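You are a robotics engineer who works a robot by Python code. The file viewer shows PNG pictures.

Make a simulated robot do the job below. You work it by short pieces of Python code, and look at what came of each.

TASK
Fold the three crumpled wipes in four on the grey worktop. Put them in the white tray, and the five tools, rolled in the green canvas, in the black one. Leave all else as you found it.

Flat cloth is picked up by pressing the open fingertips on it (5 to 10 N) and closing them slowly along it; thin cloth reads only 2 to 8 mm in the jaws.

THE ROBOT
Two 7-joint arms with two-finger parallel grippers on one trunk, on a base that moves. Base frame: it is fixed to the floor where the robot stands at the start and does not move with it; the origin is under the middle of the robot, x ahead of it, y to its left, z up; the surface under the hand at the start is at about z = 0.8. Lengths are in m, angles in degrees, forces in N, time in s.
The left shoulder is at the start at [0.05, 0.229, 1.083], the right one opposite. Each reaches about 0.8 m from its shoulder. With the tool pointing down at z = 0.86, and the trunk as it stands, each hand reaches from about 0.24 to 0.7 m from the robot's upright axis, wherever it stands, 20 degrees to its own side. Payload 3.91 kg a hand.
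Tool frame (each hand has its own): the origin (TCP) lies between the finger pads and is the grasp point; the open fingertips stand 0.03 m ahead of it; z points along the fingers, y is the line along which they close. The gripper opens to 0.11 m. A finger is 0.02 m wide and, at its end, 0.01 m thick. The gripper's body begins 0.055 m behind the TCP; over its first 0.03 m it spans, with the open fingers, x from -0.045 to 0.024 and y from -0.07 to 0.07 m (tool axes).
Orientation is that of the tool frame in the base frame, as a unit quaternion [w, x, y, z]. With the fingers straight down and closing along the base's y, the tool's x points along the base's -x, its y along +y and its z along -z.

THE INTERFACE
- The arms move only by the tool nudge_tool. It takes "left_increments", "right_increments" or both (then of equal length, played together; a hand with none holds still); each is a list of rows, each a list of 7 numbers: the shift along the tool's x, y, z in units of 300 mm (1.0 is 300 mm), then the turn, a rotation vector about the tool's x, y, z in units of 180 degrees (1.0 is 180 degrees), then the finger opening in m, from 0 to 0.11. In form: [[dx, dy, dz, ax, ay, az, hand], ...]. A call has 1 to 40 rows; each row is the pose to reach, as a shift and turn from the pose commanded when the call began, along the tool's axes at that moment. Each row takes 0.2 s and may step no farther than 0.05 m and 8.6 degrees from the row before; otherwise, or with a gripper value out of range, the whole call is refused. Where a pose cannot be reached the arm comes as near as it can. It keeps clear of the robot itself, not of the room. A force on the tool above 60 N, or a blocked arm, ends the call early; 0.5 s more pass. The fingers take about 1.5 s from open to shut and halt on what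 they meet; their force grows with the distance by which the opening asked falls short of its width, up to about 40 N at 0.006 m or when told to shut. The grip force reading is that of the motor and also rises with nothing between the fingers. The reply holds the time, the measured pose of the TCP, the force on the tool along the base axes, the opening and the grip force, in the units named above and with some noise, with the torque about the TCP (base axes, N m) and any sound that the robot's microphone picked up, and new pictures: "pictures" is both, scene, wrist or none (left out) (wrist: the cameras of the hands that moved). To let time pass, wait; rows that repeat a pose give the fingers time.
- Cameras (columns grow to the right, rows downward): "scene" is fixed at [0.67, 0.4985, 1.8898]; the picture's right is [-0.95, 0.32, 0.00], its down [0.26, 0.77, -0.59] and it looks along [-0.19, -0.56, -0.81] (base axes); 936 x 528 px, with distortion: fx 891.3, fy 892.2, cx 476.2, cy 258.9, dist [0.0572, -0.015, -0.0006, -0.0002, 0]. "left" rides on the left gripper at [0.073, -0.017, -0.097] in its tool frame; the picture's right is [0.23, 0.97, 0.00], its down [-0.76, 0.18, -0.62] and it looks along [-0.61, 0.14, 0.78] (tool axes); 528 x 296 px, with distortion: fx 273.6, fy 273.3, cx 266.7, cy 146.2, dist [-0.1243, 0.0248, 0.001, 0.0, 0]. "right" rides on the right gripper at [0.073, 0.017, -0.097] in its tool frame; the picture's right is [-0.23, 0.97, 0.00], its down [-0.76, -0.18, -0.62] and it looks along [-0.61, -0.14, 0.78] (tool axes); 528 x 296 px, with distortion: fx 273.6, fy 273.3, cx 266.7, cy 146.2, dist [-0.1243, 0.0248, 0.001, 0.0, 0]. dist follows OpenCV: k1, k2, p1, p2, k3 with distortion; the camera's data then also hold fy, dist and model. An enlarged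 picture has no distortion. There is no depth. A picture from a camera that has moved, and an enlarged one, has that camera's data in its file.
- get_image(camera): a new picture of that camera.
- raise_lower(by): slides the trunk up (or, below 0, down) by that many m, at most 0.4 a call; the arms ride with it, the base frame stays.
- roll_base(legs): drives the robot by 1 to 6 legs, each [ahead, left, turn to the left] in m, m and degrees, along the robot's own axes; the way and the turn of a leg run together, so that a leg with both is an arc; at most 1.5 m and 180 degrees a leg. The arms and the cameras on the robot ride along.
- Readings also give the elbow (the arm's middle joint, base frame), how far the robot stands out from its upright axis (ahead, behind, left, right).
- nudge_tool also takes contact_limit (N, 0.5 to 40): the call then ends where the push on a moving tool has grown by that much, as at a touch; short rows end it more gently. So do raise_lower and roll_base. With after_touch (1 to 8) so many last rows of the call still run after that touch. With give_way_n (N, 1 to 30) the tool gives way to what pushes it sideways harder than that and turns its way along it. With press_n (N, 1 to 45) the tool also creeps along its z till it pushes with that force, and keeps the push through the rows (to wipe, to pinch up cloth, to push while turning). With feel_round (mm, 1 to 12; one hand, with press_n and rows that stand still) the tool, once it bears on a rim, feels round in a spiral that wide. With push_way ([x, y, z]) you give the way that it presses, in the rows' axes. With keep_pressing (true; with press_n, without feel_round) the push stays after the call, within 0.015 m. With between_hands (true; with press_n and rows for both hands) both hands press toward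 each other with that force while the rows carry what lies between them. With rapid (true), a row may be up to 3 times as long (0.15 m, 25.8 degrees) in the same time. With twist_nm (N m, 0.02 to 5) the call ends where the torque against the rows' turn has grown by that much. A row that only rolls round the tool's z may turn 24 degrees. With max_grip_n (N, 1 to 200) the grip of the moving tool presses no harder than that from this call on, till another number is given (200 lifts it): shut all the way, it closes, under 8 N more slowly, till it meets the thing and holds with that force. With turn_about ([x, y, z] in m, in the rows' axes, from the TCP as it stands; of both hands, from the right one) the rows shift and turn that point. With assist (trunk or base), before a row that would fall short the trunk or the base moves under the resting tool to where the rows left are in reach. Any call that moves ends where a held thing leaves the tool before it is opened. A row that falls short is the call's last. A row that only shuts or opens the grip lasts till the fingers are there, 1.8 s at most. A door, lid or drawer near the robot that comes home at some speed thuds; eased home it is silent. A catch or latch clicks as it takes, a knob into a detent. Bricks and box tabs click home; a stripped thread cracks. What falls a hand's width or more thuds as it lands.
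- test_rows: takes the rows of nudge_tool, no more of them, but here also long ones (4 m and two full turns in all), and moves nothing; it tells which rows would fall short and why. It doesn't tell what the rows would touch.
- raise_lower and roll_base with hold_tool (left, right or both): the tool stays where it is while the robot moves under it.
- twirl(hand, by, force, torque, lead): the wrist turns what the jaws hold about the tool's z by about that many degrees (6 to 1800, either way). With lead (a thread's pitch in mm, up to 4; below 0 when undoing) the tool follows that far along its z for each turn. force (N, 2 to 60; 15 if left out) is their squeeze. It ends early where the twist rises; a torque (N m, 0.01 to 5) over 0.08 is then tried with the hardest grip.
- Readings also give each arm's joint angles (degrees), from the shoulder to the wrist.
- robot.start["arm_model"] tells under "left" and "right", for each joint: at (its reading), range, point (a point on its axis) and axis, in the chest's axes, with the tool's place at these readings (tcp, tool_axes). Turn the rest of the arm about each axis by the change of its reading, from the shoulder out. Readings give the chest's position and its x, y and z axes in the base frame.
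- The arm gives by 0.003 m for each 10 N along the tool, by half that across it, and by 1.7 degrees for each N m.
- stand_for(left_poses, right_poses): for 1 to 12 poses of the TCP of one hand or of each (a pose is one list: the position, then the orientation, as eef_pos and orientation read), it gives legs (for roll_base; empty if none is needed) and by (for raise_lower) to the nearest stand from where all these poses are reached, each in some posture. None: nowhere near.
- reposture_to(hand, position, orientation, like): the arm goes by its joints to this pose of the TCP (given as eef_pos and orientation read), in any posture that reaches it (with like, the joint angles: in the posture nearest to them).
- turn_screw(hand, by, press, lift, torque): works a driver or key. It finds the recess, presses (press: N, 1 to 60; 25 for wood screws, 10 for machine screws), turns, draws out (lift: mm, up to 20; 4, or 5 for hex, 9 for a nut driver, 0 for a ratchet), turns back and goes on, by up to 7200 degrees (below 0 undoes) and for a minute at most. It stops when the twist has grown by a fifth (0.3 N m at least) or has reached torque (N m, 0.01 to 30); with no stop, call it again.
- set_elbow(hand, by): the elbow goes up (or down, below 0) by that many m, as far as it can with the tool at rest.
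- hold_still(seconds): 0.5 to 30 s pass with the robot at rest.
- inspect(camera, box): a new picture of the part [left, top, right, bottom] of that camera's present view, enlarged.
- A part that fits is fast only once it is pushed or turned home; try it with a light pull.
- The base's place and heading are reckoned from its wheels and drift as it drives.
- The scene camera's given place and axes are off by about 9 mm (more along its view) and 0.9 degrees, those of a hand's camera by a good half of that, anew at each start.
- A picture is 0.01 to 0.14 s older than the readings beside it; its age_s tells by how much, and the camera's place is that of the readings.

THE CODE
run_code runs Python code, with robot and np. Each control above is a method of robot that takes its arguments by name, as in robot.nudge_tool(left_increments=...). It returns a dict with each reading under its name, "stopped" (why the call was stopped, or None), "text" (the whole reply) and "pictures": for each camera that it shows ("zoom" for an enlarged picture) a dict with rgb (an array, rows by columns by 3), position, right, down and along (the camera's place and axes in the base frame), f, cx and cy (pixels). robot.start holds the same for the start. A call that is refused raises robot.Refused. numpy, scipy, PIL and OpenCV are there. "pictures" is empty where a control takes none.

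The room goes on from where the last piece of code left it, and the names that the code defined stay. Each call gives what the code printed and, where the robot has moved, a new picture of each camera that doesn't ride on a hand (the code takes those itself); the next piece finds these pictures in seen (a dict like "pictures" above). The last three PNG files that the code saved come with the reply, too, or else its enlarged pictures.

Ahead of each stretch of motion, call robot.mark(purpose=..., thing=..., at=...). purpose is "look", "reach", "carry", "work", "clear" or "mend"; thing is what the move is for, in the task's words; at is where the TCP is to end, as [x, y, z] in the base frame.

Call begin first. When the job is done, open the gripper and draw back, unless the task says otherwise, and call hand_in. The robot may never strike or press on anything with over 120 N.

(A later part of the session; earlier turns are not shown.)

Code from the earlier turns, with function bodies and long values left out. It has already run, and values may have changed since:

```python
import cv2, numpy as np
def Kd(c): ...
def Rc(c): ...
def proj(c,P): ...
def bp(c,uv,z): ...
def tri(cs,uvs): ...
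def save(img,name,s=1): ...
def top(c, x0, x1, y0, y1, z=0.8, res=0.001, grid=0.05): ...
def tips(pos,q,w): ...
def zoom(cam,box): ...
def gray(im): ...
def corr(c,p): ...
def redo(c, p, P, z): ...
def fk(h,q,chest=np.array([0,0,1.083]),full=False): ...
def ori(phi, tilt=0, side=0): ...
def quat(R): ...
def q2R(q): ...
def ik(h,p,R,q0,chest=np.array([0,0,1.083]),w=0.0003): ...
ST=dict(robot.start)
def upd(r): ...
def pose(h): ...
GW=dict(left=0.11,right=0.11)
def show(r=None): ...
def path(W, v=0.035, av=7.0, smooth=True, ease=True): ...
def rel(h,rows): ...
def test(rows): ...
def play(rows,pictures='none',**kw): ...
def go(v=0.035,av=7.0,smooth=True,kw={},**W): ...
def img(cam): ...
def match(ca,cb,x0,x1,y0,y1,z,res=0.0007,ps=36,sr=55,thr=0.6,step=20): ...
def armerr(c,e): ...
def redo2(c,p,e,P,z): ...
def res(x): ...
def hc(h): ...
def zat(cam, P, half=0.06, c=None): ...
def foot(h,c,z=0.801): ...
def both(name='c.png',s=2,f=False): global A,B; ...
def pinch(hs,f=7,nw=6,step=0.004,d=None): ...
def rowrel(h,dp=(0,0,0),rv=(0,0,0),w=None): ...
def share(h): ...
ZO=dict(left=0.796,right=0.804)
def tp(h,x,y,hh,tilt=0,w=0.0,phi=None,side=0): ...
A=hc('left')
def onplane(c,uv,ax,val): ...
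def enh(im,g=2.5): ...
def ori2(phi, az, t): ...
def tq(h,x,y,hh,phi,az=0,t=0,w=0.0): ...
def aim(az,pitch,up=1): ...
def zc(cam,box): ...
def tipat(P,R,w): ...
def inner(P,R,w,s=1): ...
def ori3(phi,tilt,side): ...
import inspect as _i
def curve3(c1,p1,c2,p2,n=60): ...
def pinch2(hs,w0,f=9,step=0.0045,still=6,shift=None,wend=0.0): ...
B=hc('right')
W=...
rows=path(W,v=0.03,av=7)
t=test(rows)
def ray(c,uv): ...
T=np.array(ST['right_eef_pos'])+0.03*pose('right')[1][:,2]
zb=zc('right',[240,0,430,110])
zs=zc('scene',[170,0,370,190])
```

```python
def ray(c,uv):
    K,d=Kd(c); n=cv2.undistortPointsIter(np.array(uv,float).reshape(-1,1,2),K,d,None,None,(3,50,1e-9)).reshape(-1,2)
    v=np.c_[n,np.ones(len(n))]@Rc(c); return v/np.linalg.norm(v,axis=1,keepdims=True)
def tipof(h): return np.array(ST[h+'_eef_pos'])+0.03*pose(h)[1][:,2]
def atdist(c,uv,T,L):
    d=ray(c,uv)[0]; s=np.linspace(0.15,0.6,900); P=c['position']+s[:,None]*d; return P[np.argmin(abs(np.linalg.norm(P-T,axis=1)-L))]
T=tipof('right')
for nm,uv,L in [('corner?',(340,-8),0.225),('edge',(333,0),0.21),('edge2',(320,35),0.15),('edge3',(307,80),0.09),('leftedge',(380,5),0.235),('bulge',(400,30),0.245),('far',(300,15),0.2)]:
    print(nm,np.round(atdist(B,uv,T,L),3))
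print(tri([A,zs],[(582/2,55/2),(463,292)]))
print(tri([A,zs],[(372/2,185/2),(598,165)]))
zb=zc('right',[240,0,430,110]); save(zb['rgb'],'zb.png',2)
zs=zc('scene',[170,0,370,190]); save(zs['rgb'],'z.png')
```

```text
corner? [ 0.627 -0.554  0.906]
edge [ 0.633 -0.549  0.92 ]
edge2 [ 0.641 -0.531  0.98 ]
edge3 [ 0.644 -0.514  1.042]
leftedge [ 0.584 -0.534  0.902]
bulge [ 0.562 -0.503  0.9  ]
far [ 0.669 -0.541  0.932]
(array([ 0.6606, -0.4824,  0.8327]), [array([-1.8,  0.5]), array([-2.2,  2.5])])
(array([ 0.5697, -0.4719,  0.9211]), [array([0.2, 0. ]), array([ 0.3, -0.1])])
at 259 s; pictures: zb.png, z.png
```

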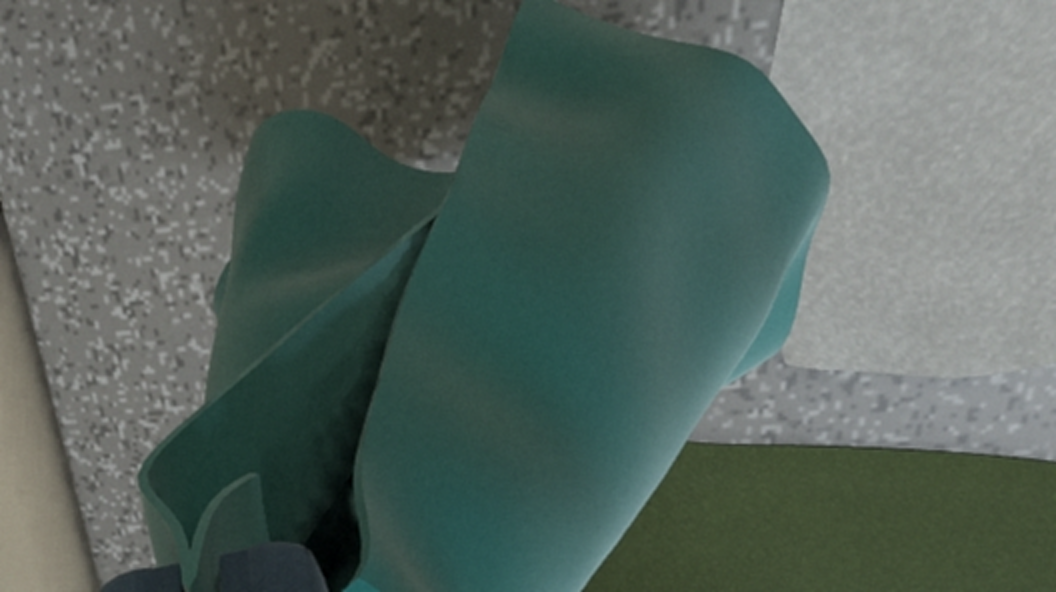

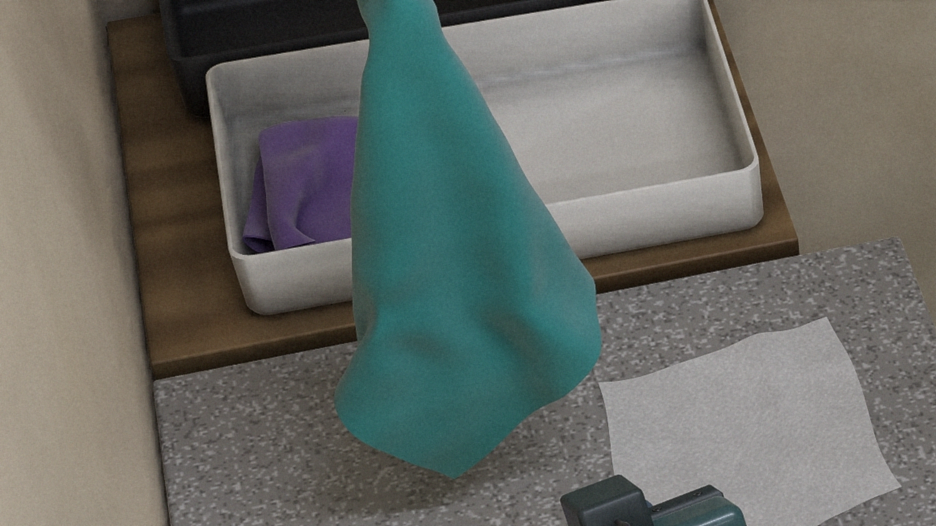

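```python
W=dict(right=[tp('right',0.625,-0.505,0.335,tilt=16,phi=45)])
rows=path(W,v=0.03,av=8)
t=test(rows);print(t)
if 'every' in t:
    robot.mark(purpose='work',thing='teal wipe',at=[float(a) for a in W['right'][-1][0]])
    r=play(rows); show(r)
    both('c.png',2)
    zs=zc('scene',[190,60,370,230]); save(zs['rgb'],'z.png')
```

```text
every row is in reach
TXT ["right joints allow a turn about the tool's z of: [170.0, -170.0]"]
left [ 0.611  -0.3195  0.9408] z [ 0.15 -0.84 -0.53] phi 100 w 0.0403 gf 0.1 F [0.1, 0.6, 0.4] elb [0.3709, 0.0452, 1.0959] q [93.3, 39.6, -102.7, 88.5, -38.0, 36.6, 118.6]
right [ 0.6175 -0.5051  1.1693] z [ 0.28  0.   -0.96] phi 46 w 0.0026 gf 17.8 F [-0.1, 0.0, -0.2] elb [0.3841, -0.7042, 1.2179] q [116.4, 24.1, -81.7, 69.8, -85.4, 105.0, 2.4]
t 263.1 base [0.075, -0.3722, 0.4] out [0.6, 0.3, 0.48, 0.4] chest [0.0725, -0.3689, 1.0857]
at 264 s; pictures: scene, c.png, z.png
```

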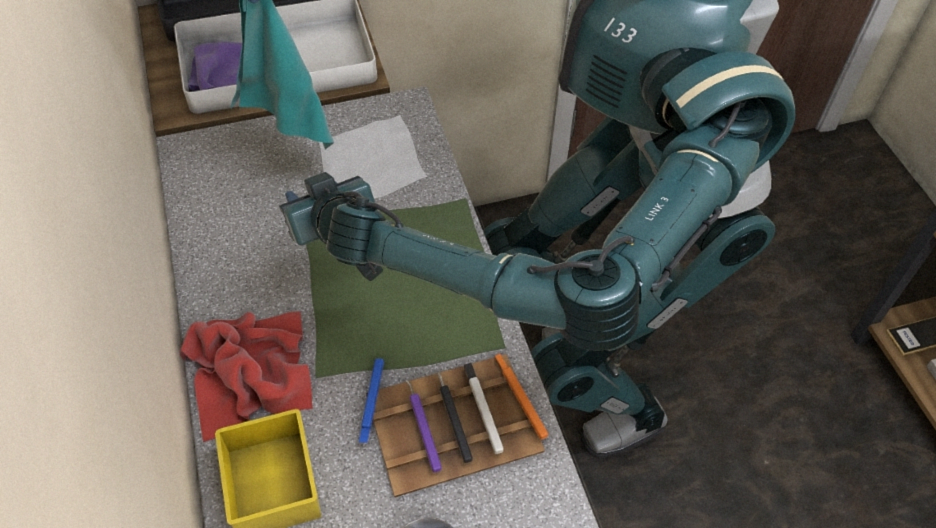

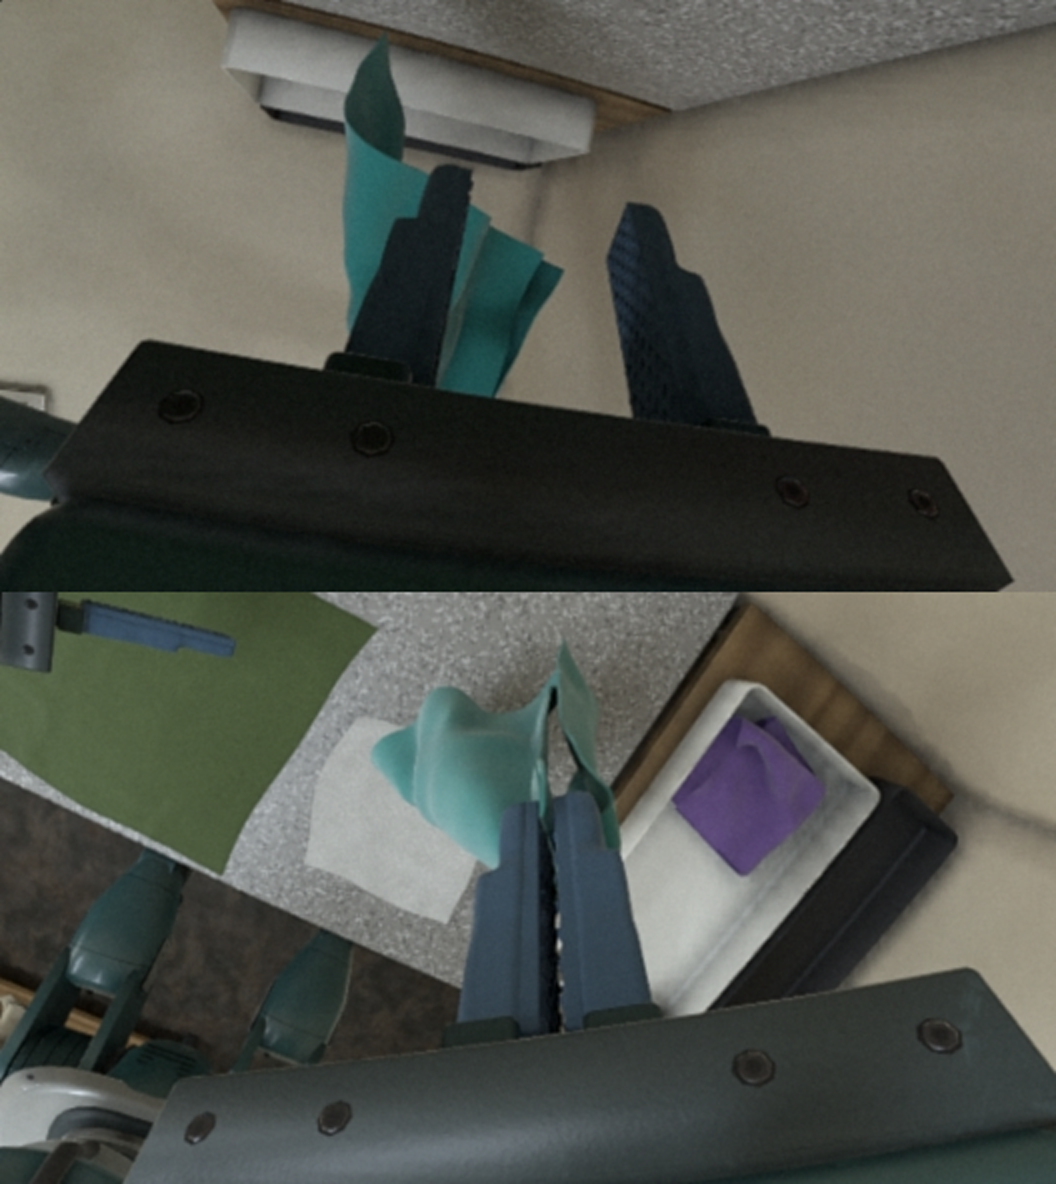

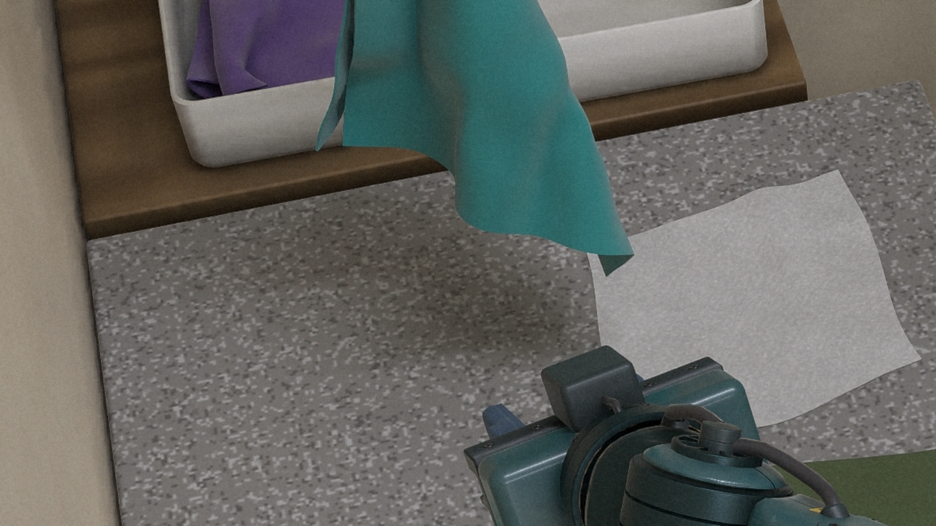

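```python
print('c1',tri([A,zs,B],[(563/2,270/2),(318,150),(563/2,48/2)]))
print('c1 A+zs',tri([A,zs],[(563/2,270/2),(318,150)]))
print('c1 A+B',tri([A,B],[(563/2,270/2),(563/2,48/2)]))
print('c2',tri([A,zs],[(543/2,253/2),(343,146)]))
print('c2 A+B',tri([A,B],[(543/2,253/2),(552/2,88/2)]))
print('bottom',tri([A,zs],[(386/2,38/2),(607,276)]))
print(tipof('right'),tipof('left'))
zb=zc('right',[220,5,350,120]); save(zb['rgb'],'zb.png',2)
za=zc('left',[215,90,320,200]); save(za['rgb'],'za.png',2)
zs2=zc('scene',[205,10,305,125]); save(zs2['rgb'],'z.png')
```

```text
c1 (array([ 0.687 , -0.5133,  0.9471]), [array([ 0.1, -0.2]), array([ 1.1, -1. ]), array([ 0.1, -0.5])])
c1 A+zs (array([ 0.6872, -0.513 ,  0.9472]), [array([ 0.4, -0. ]), array([ 0.7, -0.6])])
c1 A+B (array([ 0.6867, -0.5134,  0.9473]), [array([-0.2, -0. ]), array([ 0. , -0.2])])
c2 (array([ 0.6754, -0.5207,  0.9395]), [array([ 0.6, -0.1]), array([ 1.2, -0.9])])
c2 A+B (array([ 0.669 , -0.5195,  0.9397]), [array([-4.1, -0.7]), array([ 1. , -4.2])])
bottom (array([ 0.5652, -0.4876,  0.848 ]), [array([1.9, 0.3]), array([ 3.6, -1.1])])
[ 0.6258 -0.5051  1.1405] [ 0.6154 -0.3446  0.9249]
at 264 s; pictures: zb.png, za.png, z.png
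```

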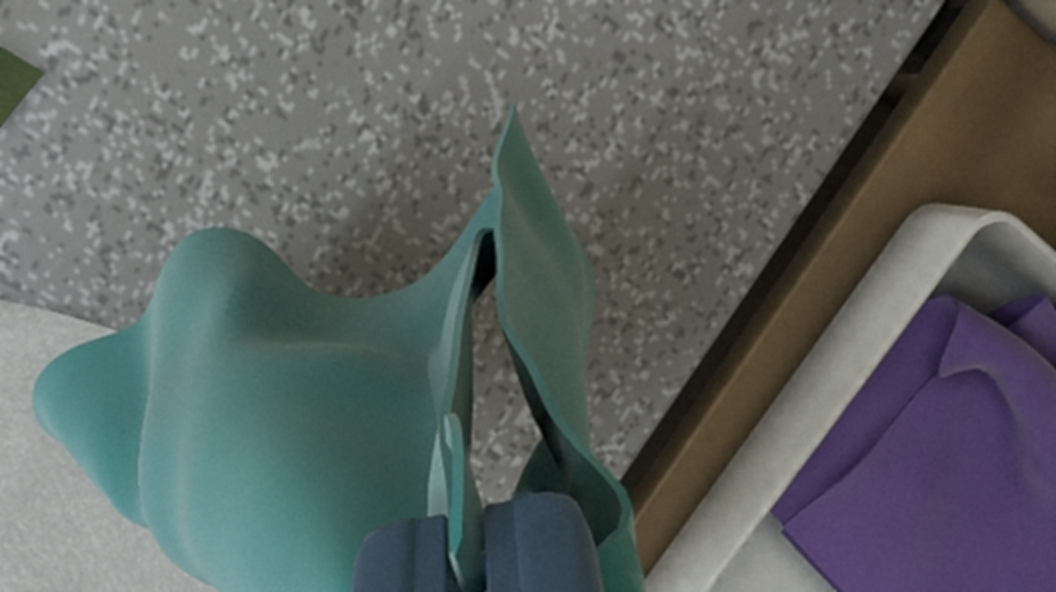

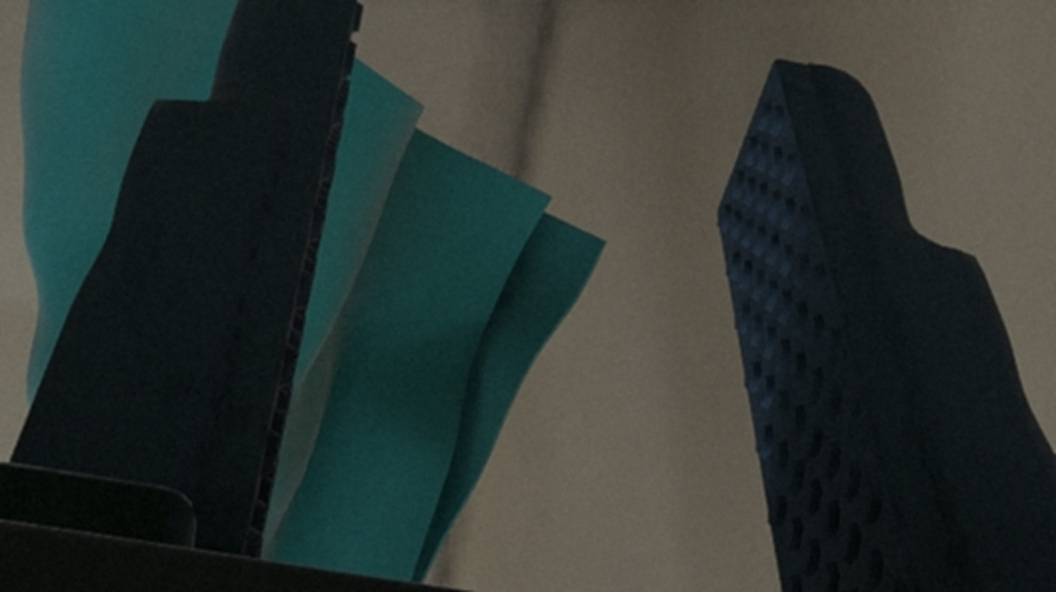

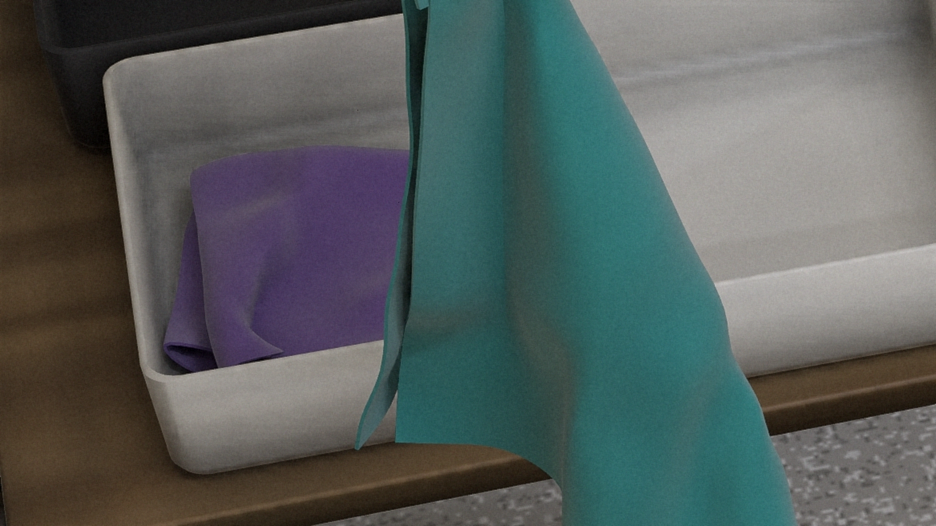

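```python
print(bp(zb,(593/2,285/2),0.925),bp(zb,(545/2,190/2),0.938),bp(zb,(430/2,275/2),0.93))
W=dict(right=[tp('right',0.615,-0.51,0.325,tilt=13,phi=92)],left=[tipat((0.64,-0.40,0.95),aim(-80,25,-1),0.036)])
rows=path(W,v=0.025,av=7)
t=test(rows);print(t)
if 'every' in t:
    robot.mark(purpose='reach',thing='teal wipe',at=[float(a) for a in W['left'][-1][0]])
    r=play(rows); show(r)
    both('c.png',2)
    zs=zc('scene',[205,40,335,180]); save(zs['rgb'],'z.png')
```

```text
[[ 0.665  -0.5589  0.925 ]] [[ 0.6771 -0.5325  0.938 ]] [[ 0.6457 -0.5194  0.93  ]]
every row is in reach
TXT ["left joints allow a turn about the tool's z of: [300.0, -110.0]", "right joints allow a turn about the tool's z of: [220.0, -120.0]"]
left [ 0.6352 -0.3734  0.962 ] z [ 0.16 -0.89 -0.43] phi 100 w 0.0362 gf 0.1 F [-0.5, 0.6, 0.1] elb [0.3951, 0.007, 1.082] q [89.5, 31.5, -97.1, 80.8, -34.2, 34.6, 116.0]
right [ 0.6081 -0.5102  1.1592] z [ 0.22  0.01 -0.97] phi 92 w 0.0026 gf 17.9 F [0.0, 0.1, -0.3] elb [0.3818, -0.712, 1.2169] q [116.6, 25.6, -83.6, 71.3, -81.8, 105.3, -43.9]
t 266.2 base [0.075, -0.3722, 0.4] out [0.61, 0.3, 0.44, 0.41] chest [0.0725, -0.3689, 1.0865]
at 268 s; pictures: scene, c.png, z.png
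```

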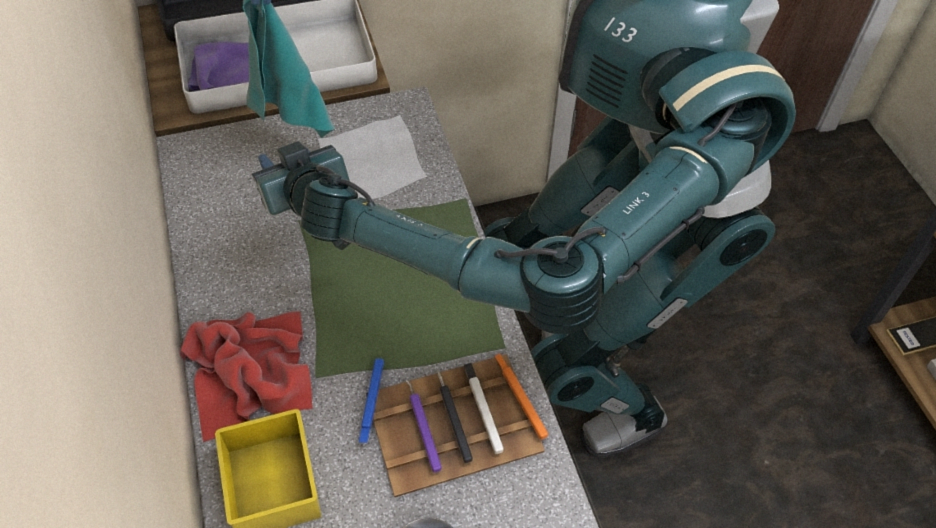

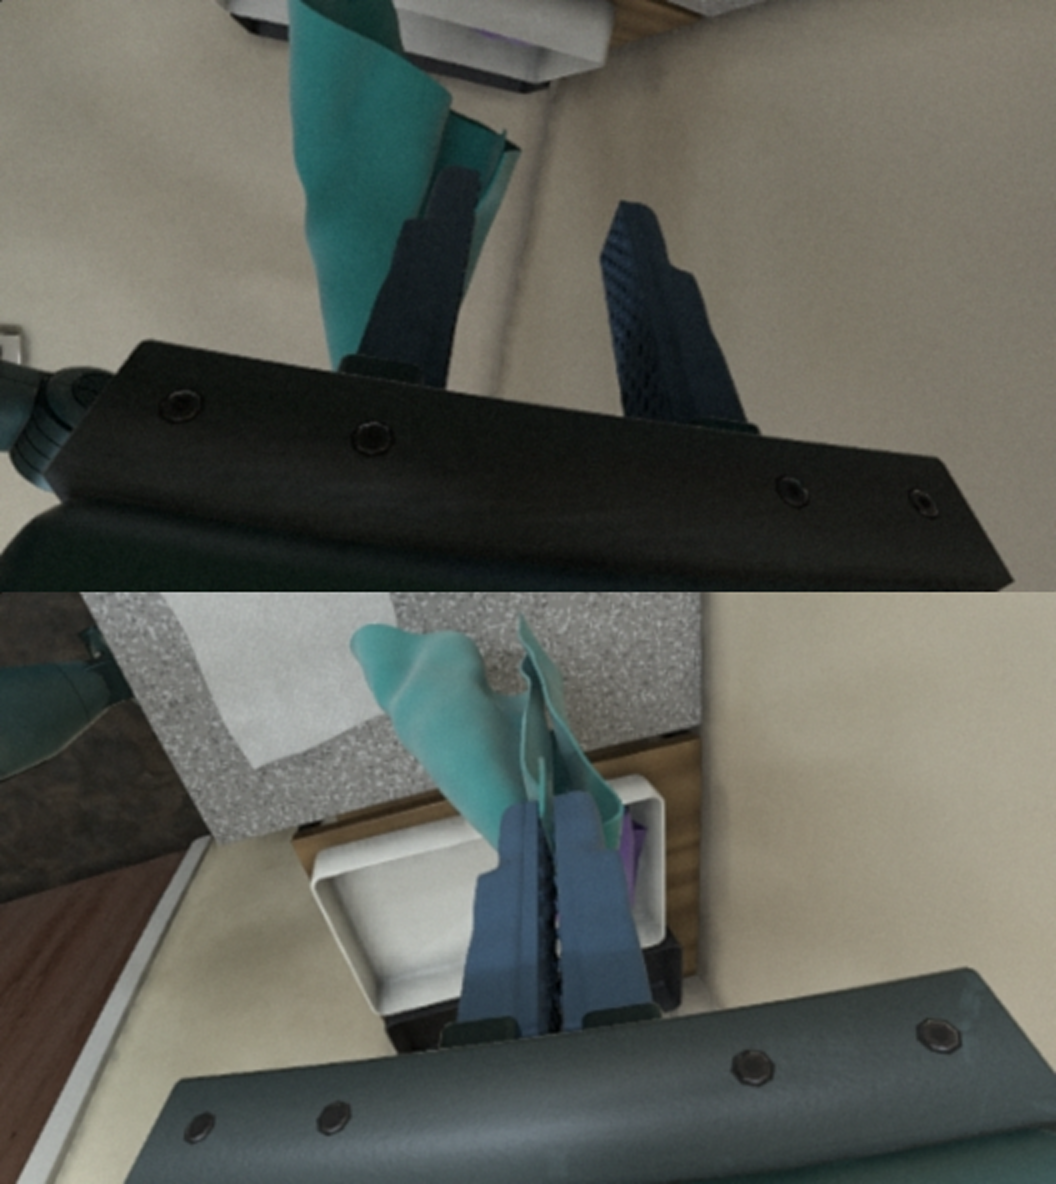

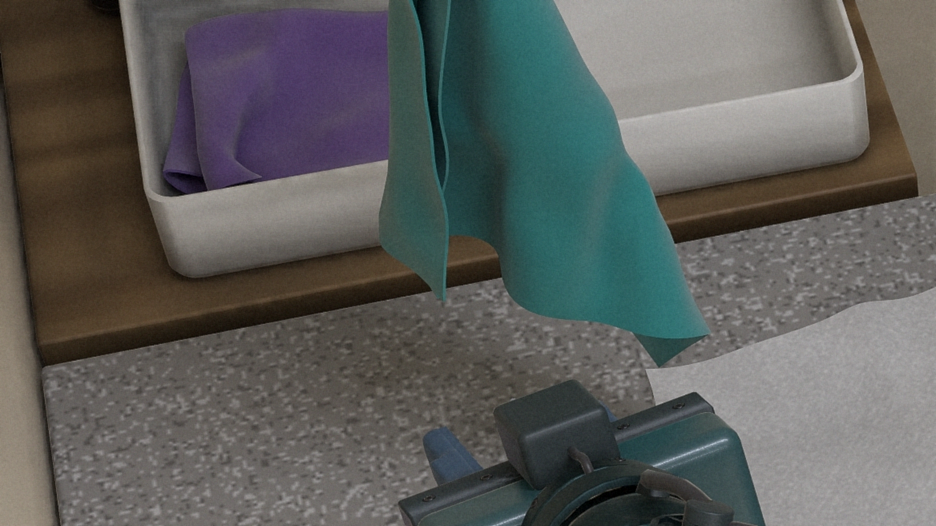

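```python
za=zc('left',[200,30,300,130]); save(za['rgb'],'za.png',2)
zb=zc('right',[215,0,325,100]); save(zb['rgb'],'zb.png',2)
print('c1',tri([A,zs,B],[(506/2,130/2),(444,300),(521/2,22/2)]))
print('c1 A+B',tri([A,B],[(506/2,130/2),(521/2,22/2)]))
print(tipof('left'),tipof('right'))
```

```text
c1 (array([ 0.6477, -0.4949,  0.925 ]), [array([1.7, 2.5]), array([0.4, 6.5]), array([-1.6,  2.2])])
c1 A+B (array([ 0.648 , -0.4936,  0.9236]), [array([2.6, 0.9]), array([-1.9,  0.9])])
[ 0.6399 -0.4001  0.9491] [ 0.6148 -0.51    1.13  ]
at 268 s; pictures: za.png, zb.png
```

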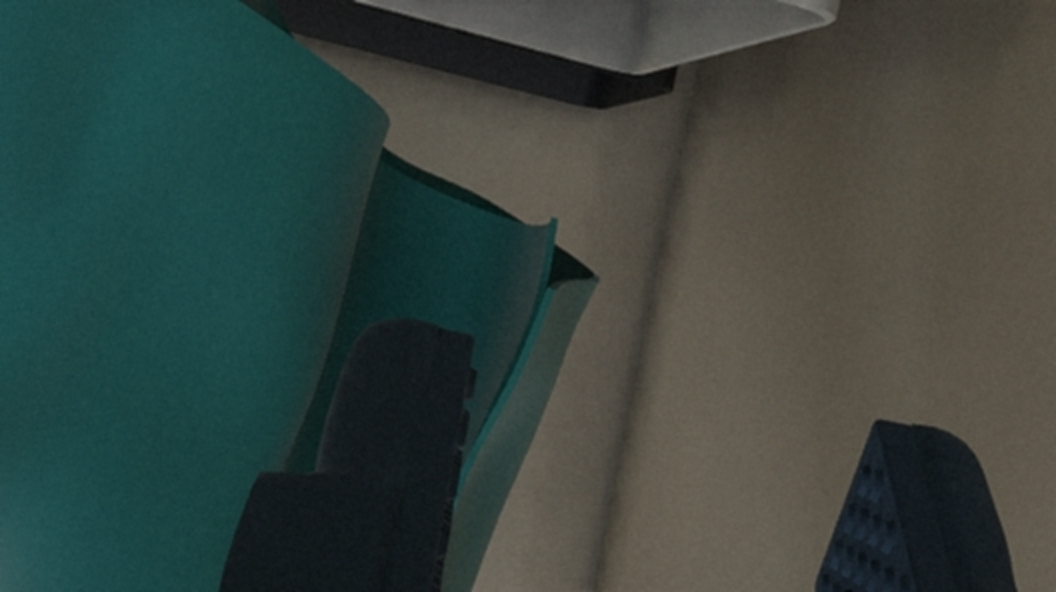

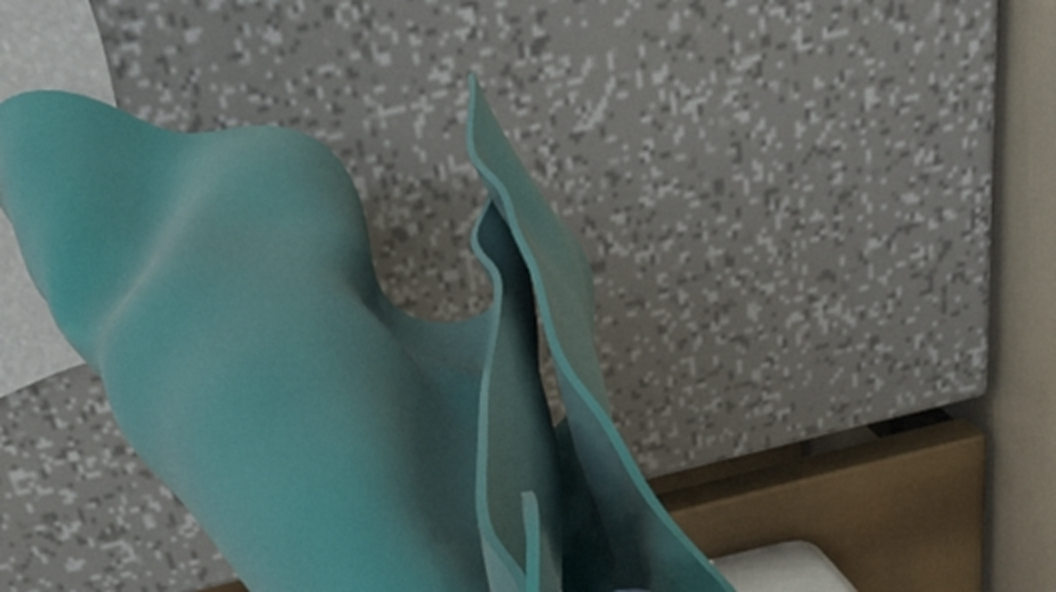

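```python
c1,e=tri([za,zb,zs],[(549/2,288/2),(472/2,72/2),(444,300)]);print(c1,e)
print(tri([za,zb],[(549/2,288/2),(472/2,72/2)]), tri([za,zs],[(549/2,288/2),(444,300)]))
print('c2',tri([za,zb],[(554/2,219/2),(495/2,192/2)]))
print('bend',tri([za,zs],[(598/2,279/2),(382,247)]))
curve3(zb,np.array([(470,140),(500,190),(535,280),(560,360)])/2,zs,[(444,300),(446,230),(440,185),(428,100),(420,20)])
curve3(zb,np.array([(476,235),(497,275),(485,380)])/2,zs,[(440,190),(448,165),(442,110),(446,50),(450,0)])
```

```text
[ 0.6477 -0.491   0.9331] [array([ 2.2, -0.5]), array([-2.5, -0.4]), array([-1.3, -1.5])]
(array([ 0.6479, -0.4915,  0.9334]), [array([2.3, 0.8]), array([-1.6,  0.8])]) (array([ 0.6472, -0.49  ,  0.9333]), [array([ 0.9, -0. ]), array([ 0.6, -0.4])])
c2 (array([ 0.6509, -0.5166,  0.9221]), [array([-1.6, -0.5]), array([ 1.2, -0.6])])
bend (array([ 0.6645, -0.5306,  0.9294]), [array([ 1.2, -0.1]), array([ 0.9, -0.6])])
[235.  70.] [ 0.6398 -0.4946  0.9721] 0.2 [444. 214.]
[250.  95.] [ 0.6371 -0.4941  1.0109] 0.0 [433. 136.]
[267.5 140. ] [ 0.6337 -0.4974  1.0472] 0.2 [423.  53.]
[280. 180.] [ 0.6327 -0.5056  1.0555] 5.74 [420.  20.]
[238.  117.5] [ 0.6323 -0.5002  1.0089] 0.0 [444. 127.]
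[248.5 137.5] [ 0.6324 -0.505   1.0141] 7.31 [442. 108.]
[242.5 190. ] [ 0.6306 -0.5285  0.9937] 2.0 [442. 108.]
at 268 s; pictures: none, as the robot has not moved
```

```python
R=aim(-70,10,-1); P=c1+0.019*R[:,2]-0.011*R[:,0]+np.array([-0.001,0,0])
W=dict(left=[tipat(P-0.045*R[:,2],aim(-72,13,-1),0.032),tipat(P,R,0.028)])
rows=path(W,v=0.022,av=7)
t=test(rows);print(t)
if 'every' in t:
    robot.mark(purpose='reach',thing='teal wipe',at=[float(a) for a in W['left'][-1][0]])
    r=play(rows); show(r)
    both('c.png',2)
    zb=zc('right',[215,0,325,100]); save(zb['rgb'],'zb.png',2)
    zs=zc('scene',[220,70,320,170]); save(zs['rgb'],'z.png')
```

```text
every row is in reach
TXT ["left joints allow a turn about the tool's z of: [310.0, -140.0]"]
left [ 0.6434 -0.4828  0.947 ] z [ 0.34 -0.93 -0.16] phi 109 w 0.0281 gf 0.2 F [-0.1, 0.6, 0.0] elb [0.412, -0.0599, 1.0129] q [75.7, 18.3, -88.5, 77.8, -33.7, 10.9, 109.6]
right [ 0.6081 -0.51    1.1593] z [ 0.22  0.01 -0.97] phi 92 w 0.0026 gf 17.7 F [0.1, 0.1, -0.1] elb [0.3818, -0.712, 1.2169] q [116.6, 25.6, -83.6, 71.4, -81.8, 105.3, -43.8]
t 270.0 base [0.075, -0.3722, 0.4] out [0.61, 0.3, 0.37, 0.41] chest [0.0725, -0.3689, 1.0865]
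at 270 s; pictures: scene, c.png, zb.png, z.png
```

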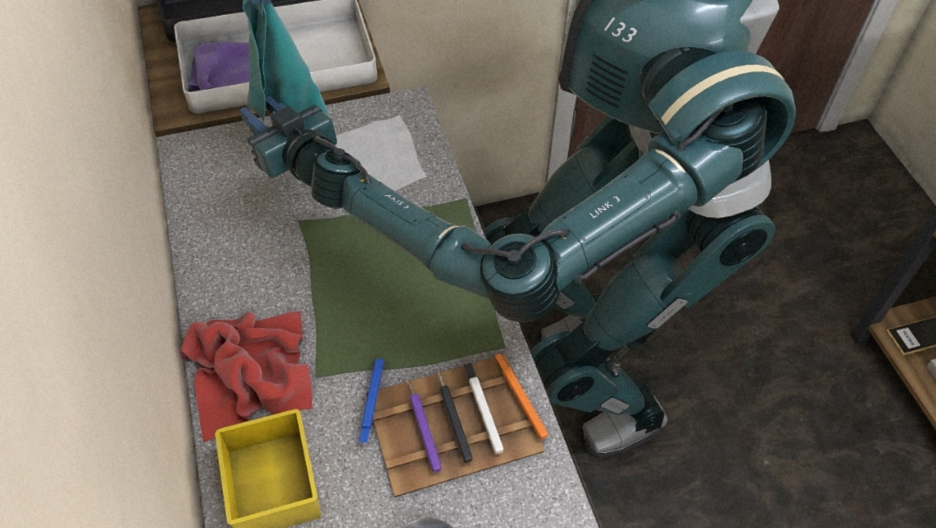

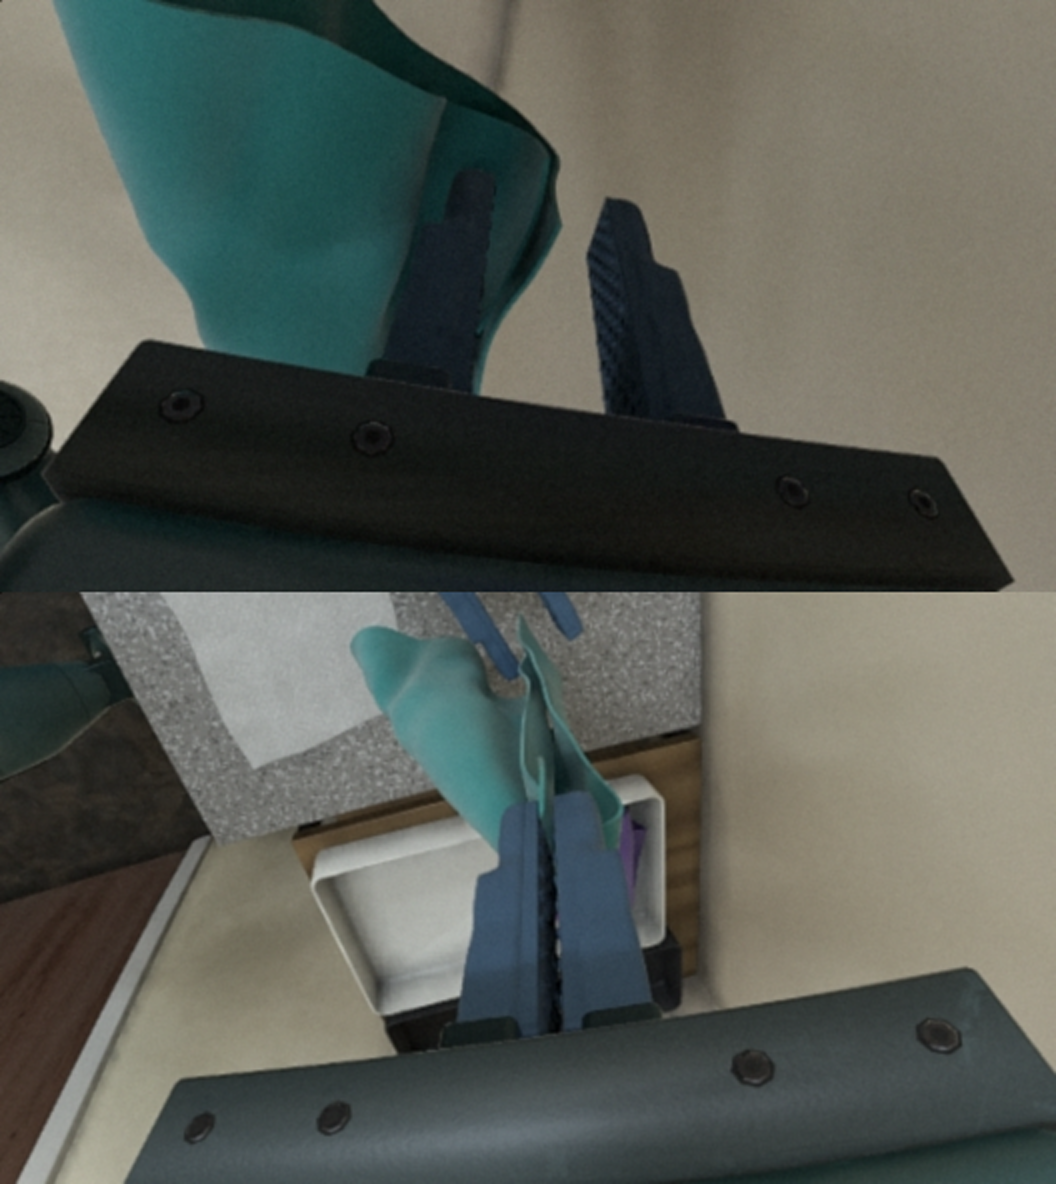

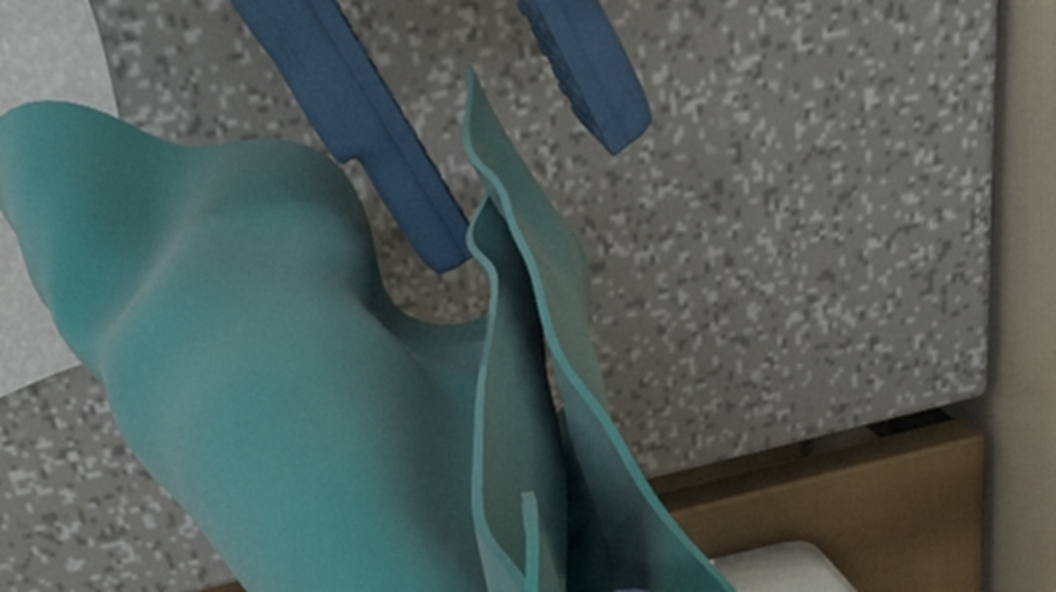

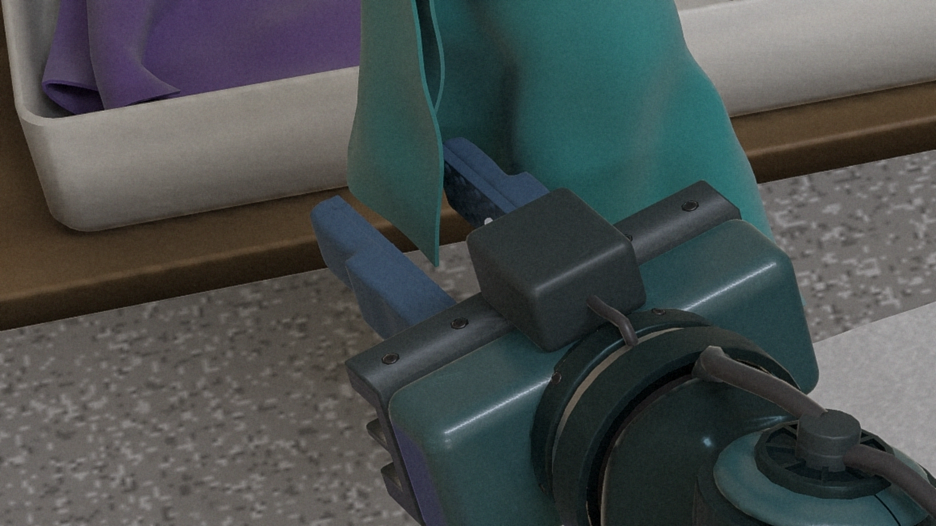

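```python
R=pose('left')[1]
robot.mark(purpose='reach',thing='teal wipe',at=[float(a) for a in pose('left')[0]-0.003*R[:,2]])
rows=[rowrel('left',dp=-0.003*R[:,2]*k,w=w) for k,w in [(0.6,0.02),(0.9,0.01),(1,0.0),(1,0.0),(1,0.0)]]
r=upd(robot.nudge_tool(left_increments=rows,pictures='none')); GW['left']=0; show(r)
both('c.png',2)
zb=zc('right',[215,0,325,100]); save(zb['rgb'],'zb.png',2)
za=zc('left',[210,50,330,190]); save(enh(za['rgb'],1.8),'za.png',2)
```

```text
TXT ["left joints allow a turn about the tool's z of: [310.0, -140.0]"]
left [ 0.6427 -0.4805  0.9469] z [ 0.34 -0.93 -0.16] phi 109 w 0.0029 gf 10.6 F [0.1, 0.6, 0.3] elb [0.411, -0.0571, 1.0129] q [75.7, 18.8, -88.5, 78.4, -33.7, 10.8, 109.6]
right [ 0.6082 -0.5101  1.1592] z [ 0.22  0.01 -0.97] phi 92 w 0.0026 gf 18.3 F [-0.2, -0.1, -0.3] elb [0.3818, -0.712, 1.2169] q [116.6, 25.6, -83.6, 71.4, -81.8, 105.3, -43.8]
t 276.2 base [0.075, -0.3722, 0.4] out [0.61, 0.3, 0.37, 0.41] chest [0.0725, -0.3689, 1.0865]
at 276 s; pictures: scene, c.png, zb.png, za.png
```

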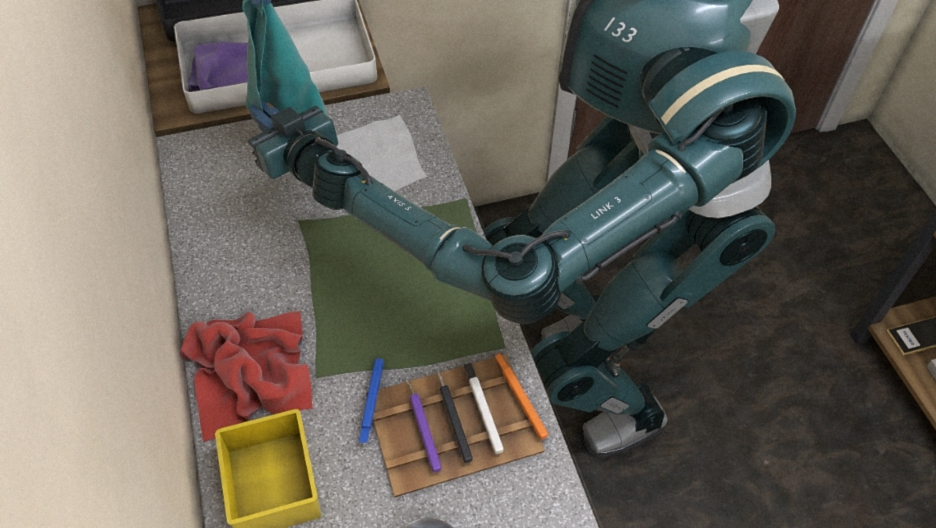

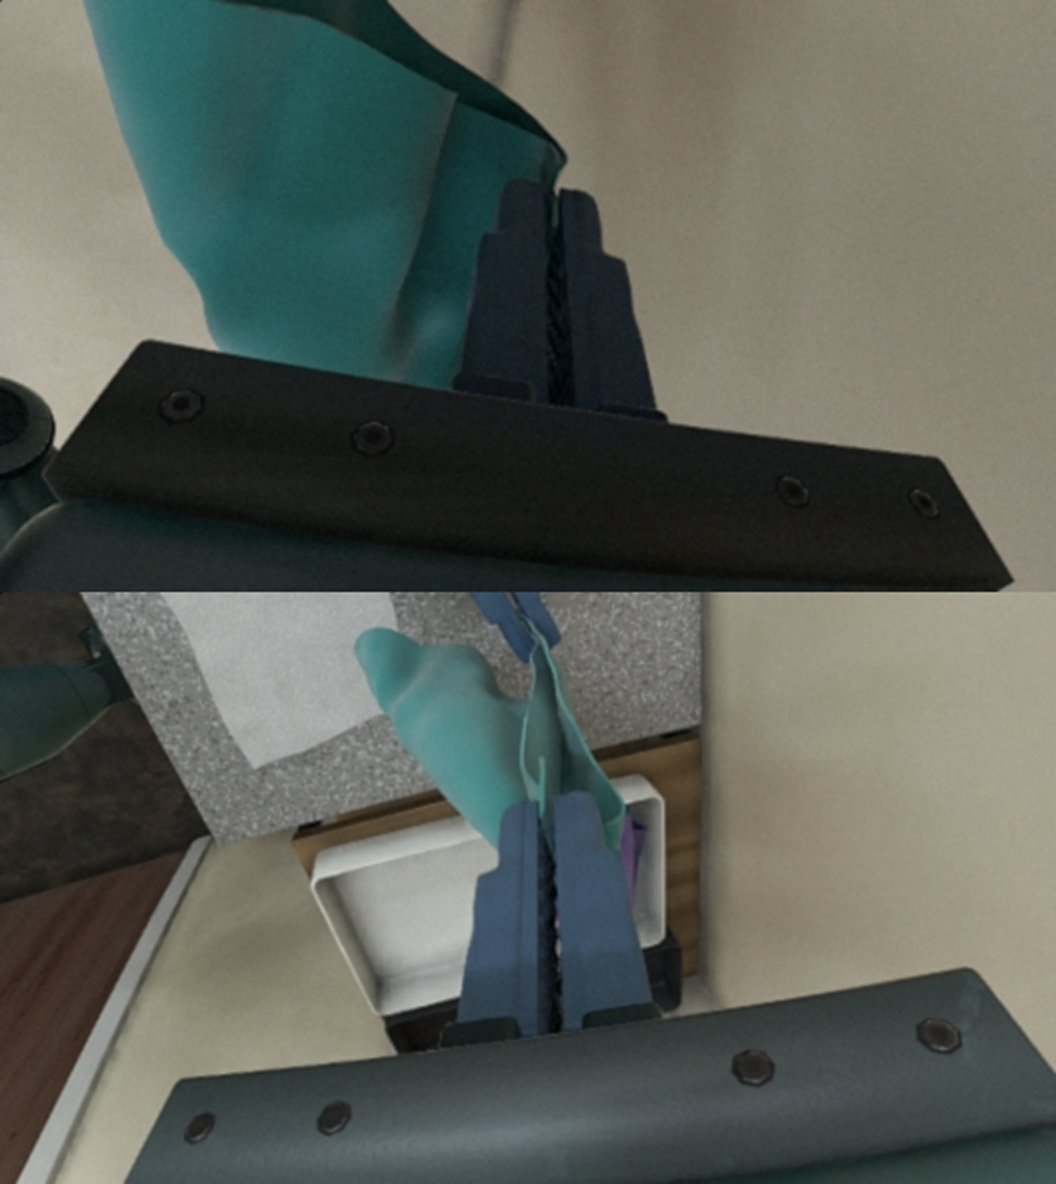

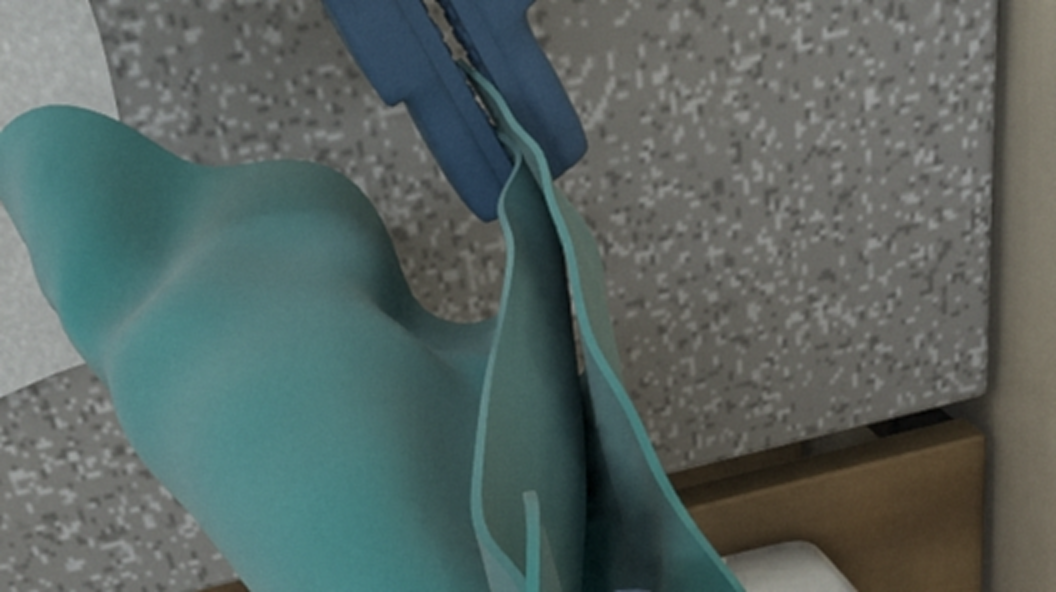

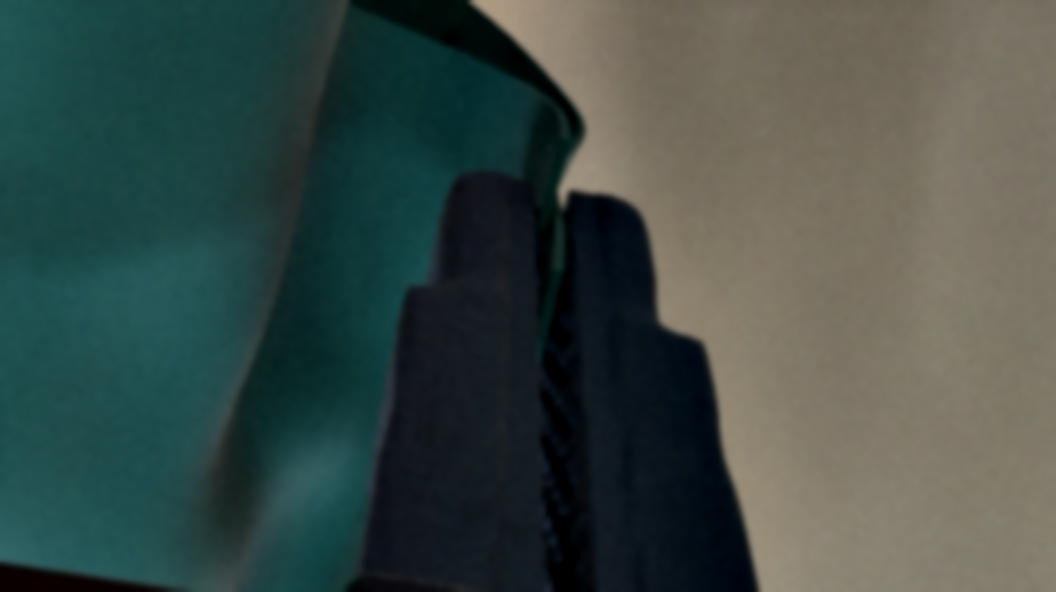

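```python
def plan_spread(pf,tf):
    return dict(left=[tipat((0.64,-0.445,0.972),aim(-78,38,-1),0),tipat((0.62,-0.412,1.018),ori(93,15,-18),0),tp('left',0.60,-0.41,0.25,tilt=22,phi=90)],
       right=[tipat((0.61,-0.555,1.11),ori(150,25),0),tipat((0.605,-0.595,1.07),ori(200,tf-7),0),tp('right',0.60,-0.613,0.232,tilt=tf,phi=pf)])
for pf,tf in [(235,45),(245,45),(255,45),(255,55),(265,55)]:
    rows=path(plan_spread(pf,tf),v=0.03,av=7)
    print(pf,tf,len(rows['left']),test(rows))
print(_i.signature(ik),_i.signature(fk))
```

```text
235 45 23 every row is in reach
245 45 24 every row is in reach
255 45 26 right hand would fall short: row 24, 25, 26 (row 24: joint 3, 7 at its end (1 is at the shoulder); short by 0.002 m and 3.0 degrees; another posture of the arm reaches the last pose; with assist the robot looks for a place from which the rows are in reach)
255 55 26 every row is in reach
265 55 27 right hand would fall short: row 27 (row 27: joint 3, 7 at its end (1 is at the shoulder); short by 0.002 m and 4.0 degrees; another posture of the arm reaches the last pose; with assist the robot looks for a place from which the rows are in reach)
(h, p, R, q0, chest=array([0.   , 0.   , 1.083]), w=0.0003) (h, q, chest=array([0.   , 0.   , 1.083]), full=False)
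at 276 s; pictures: scene
```

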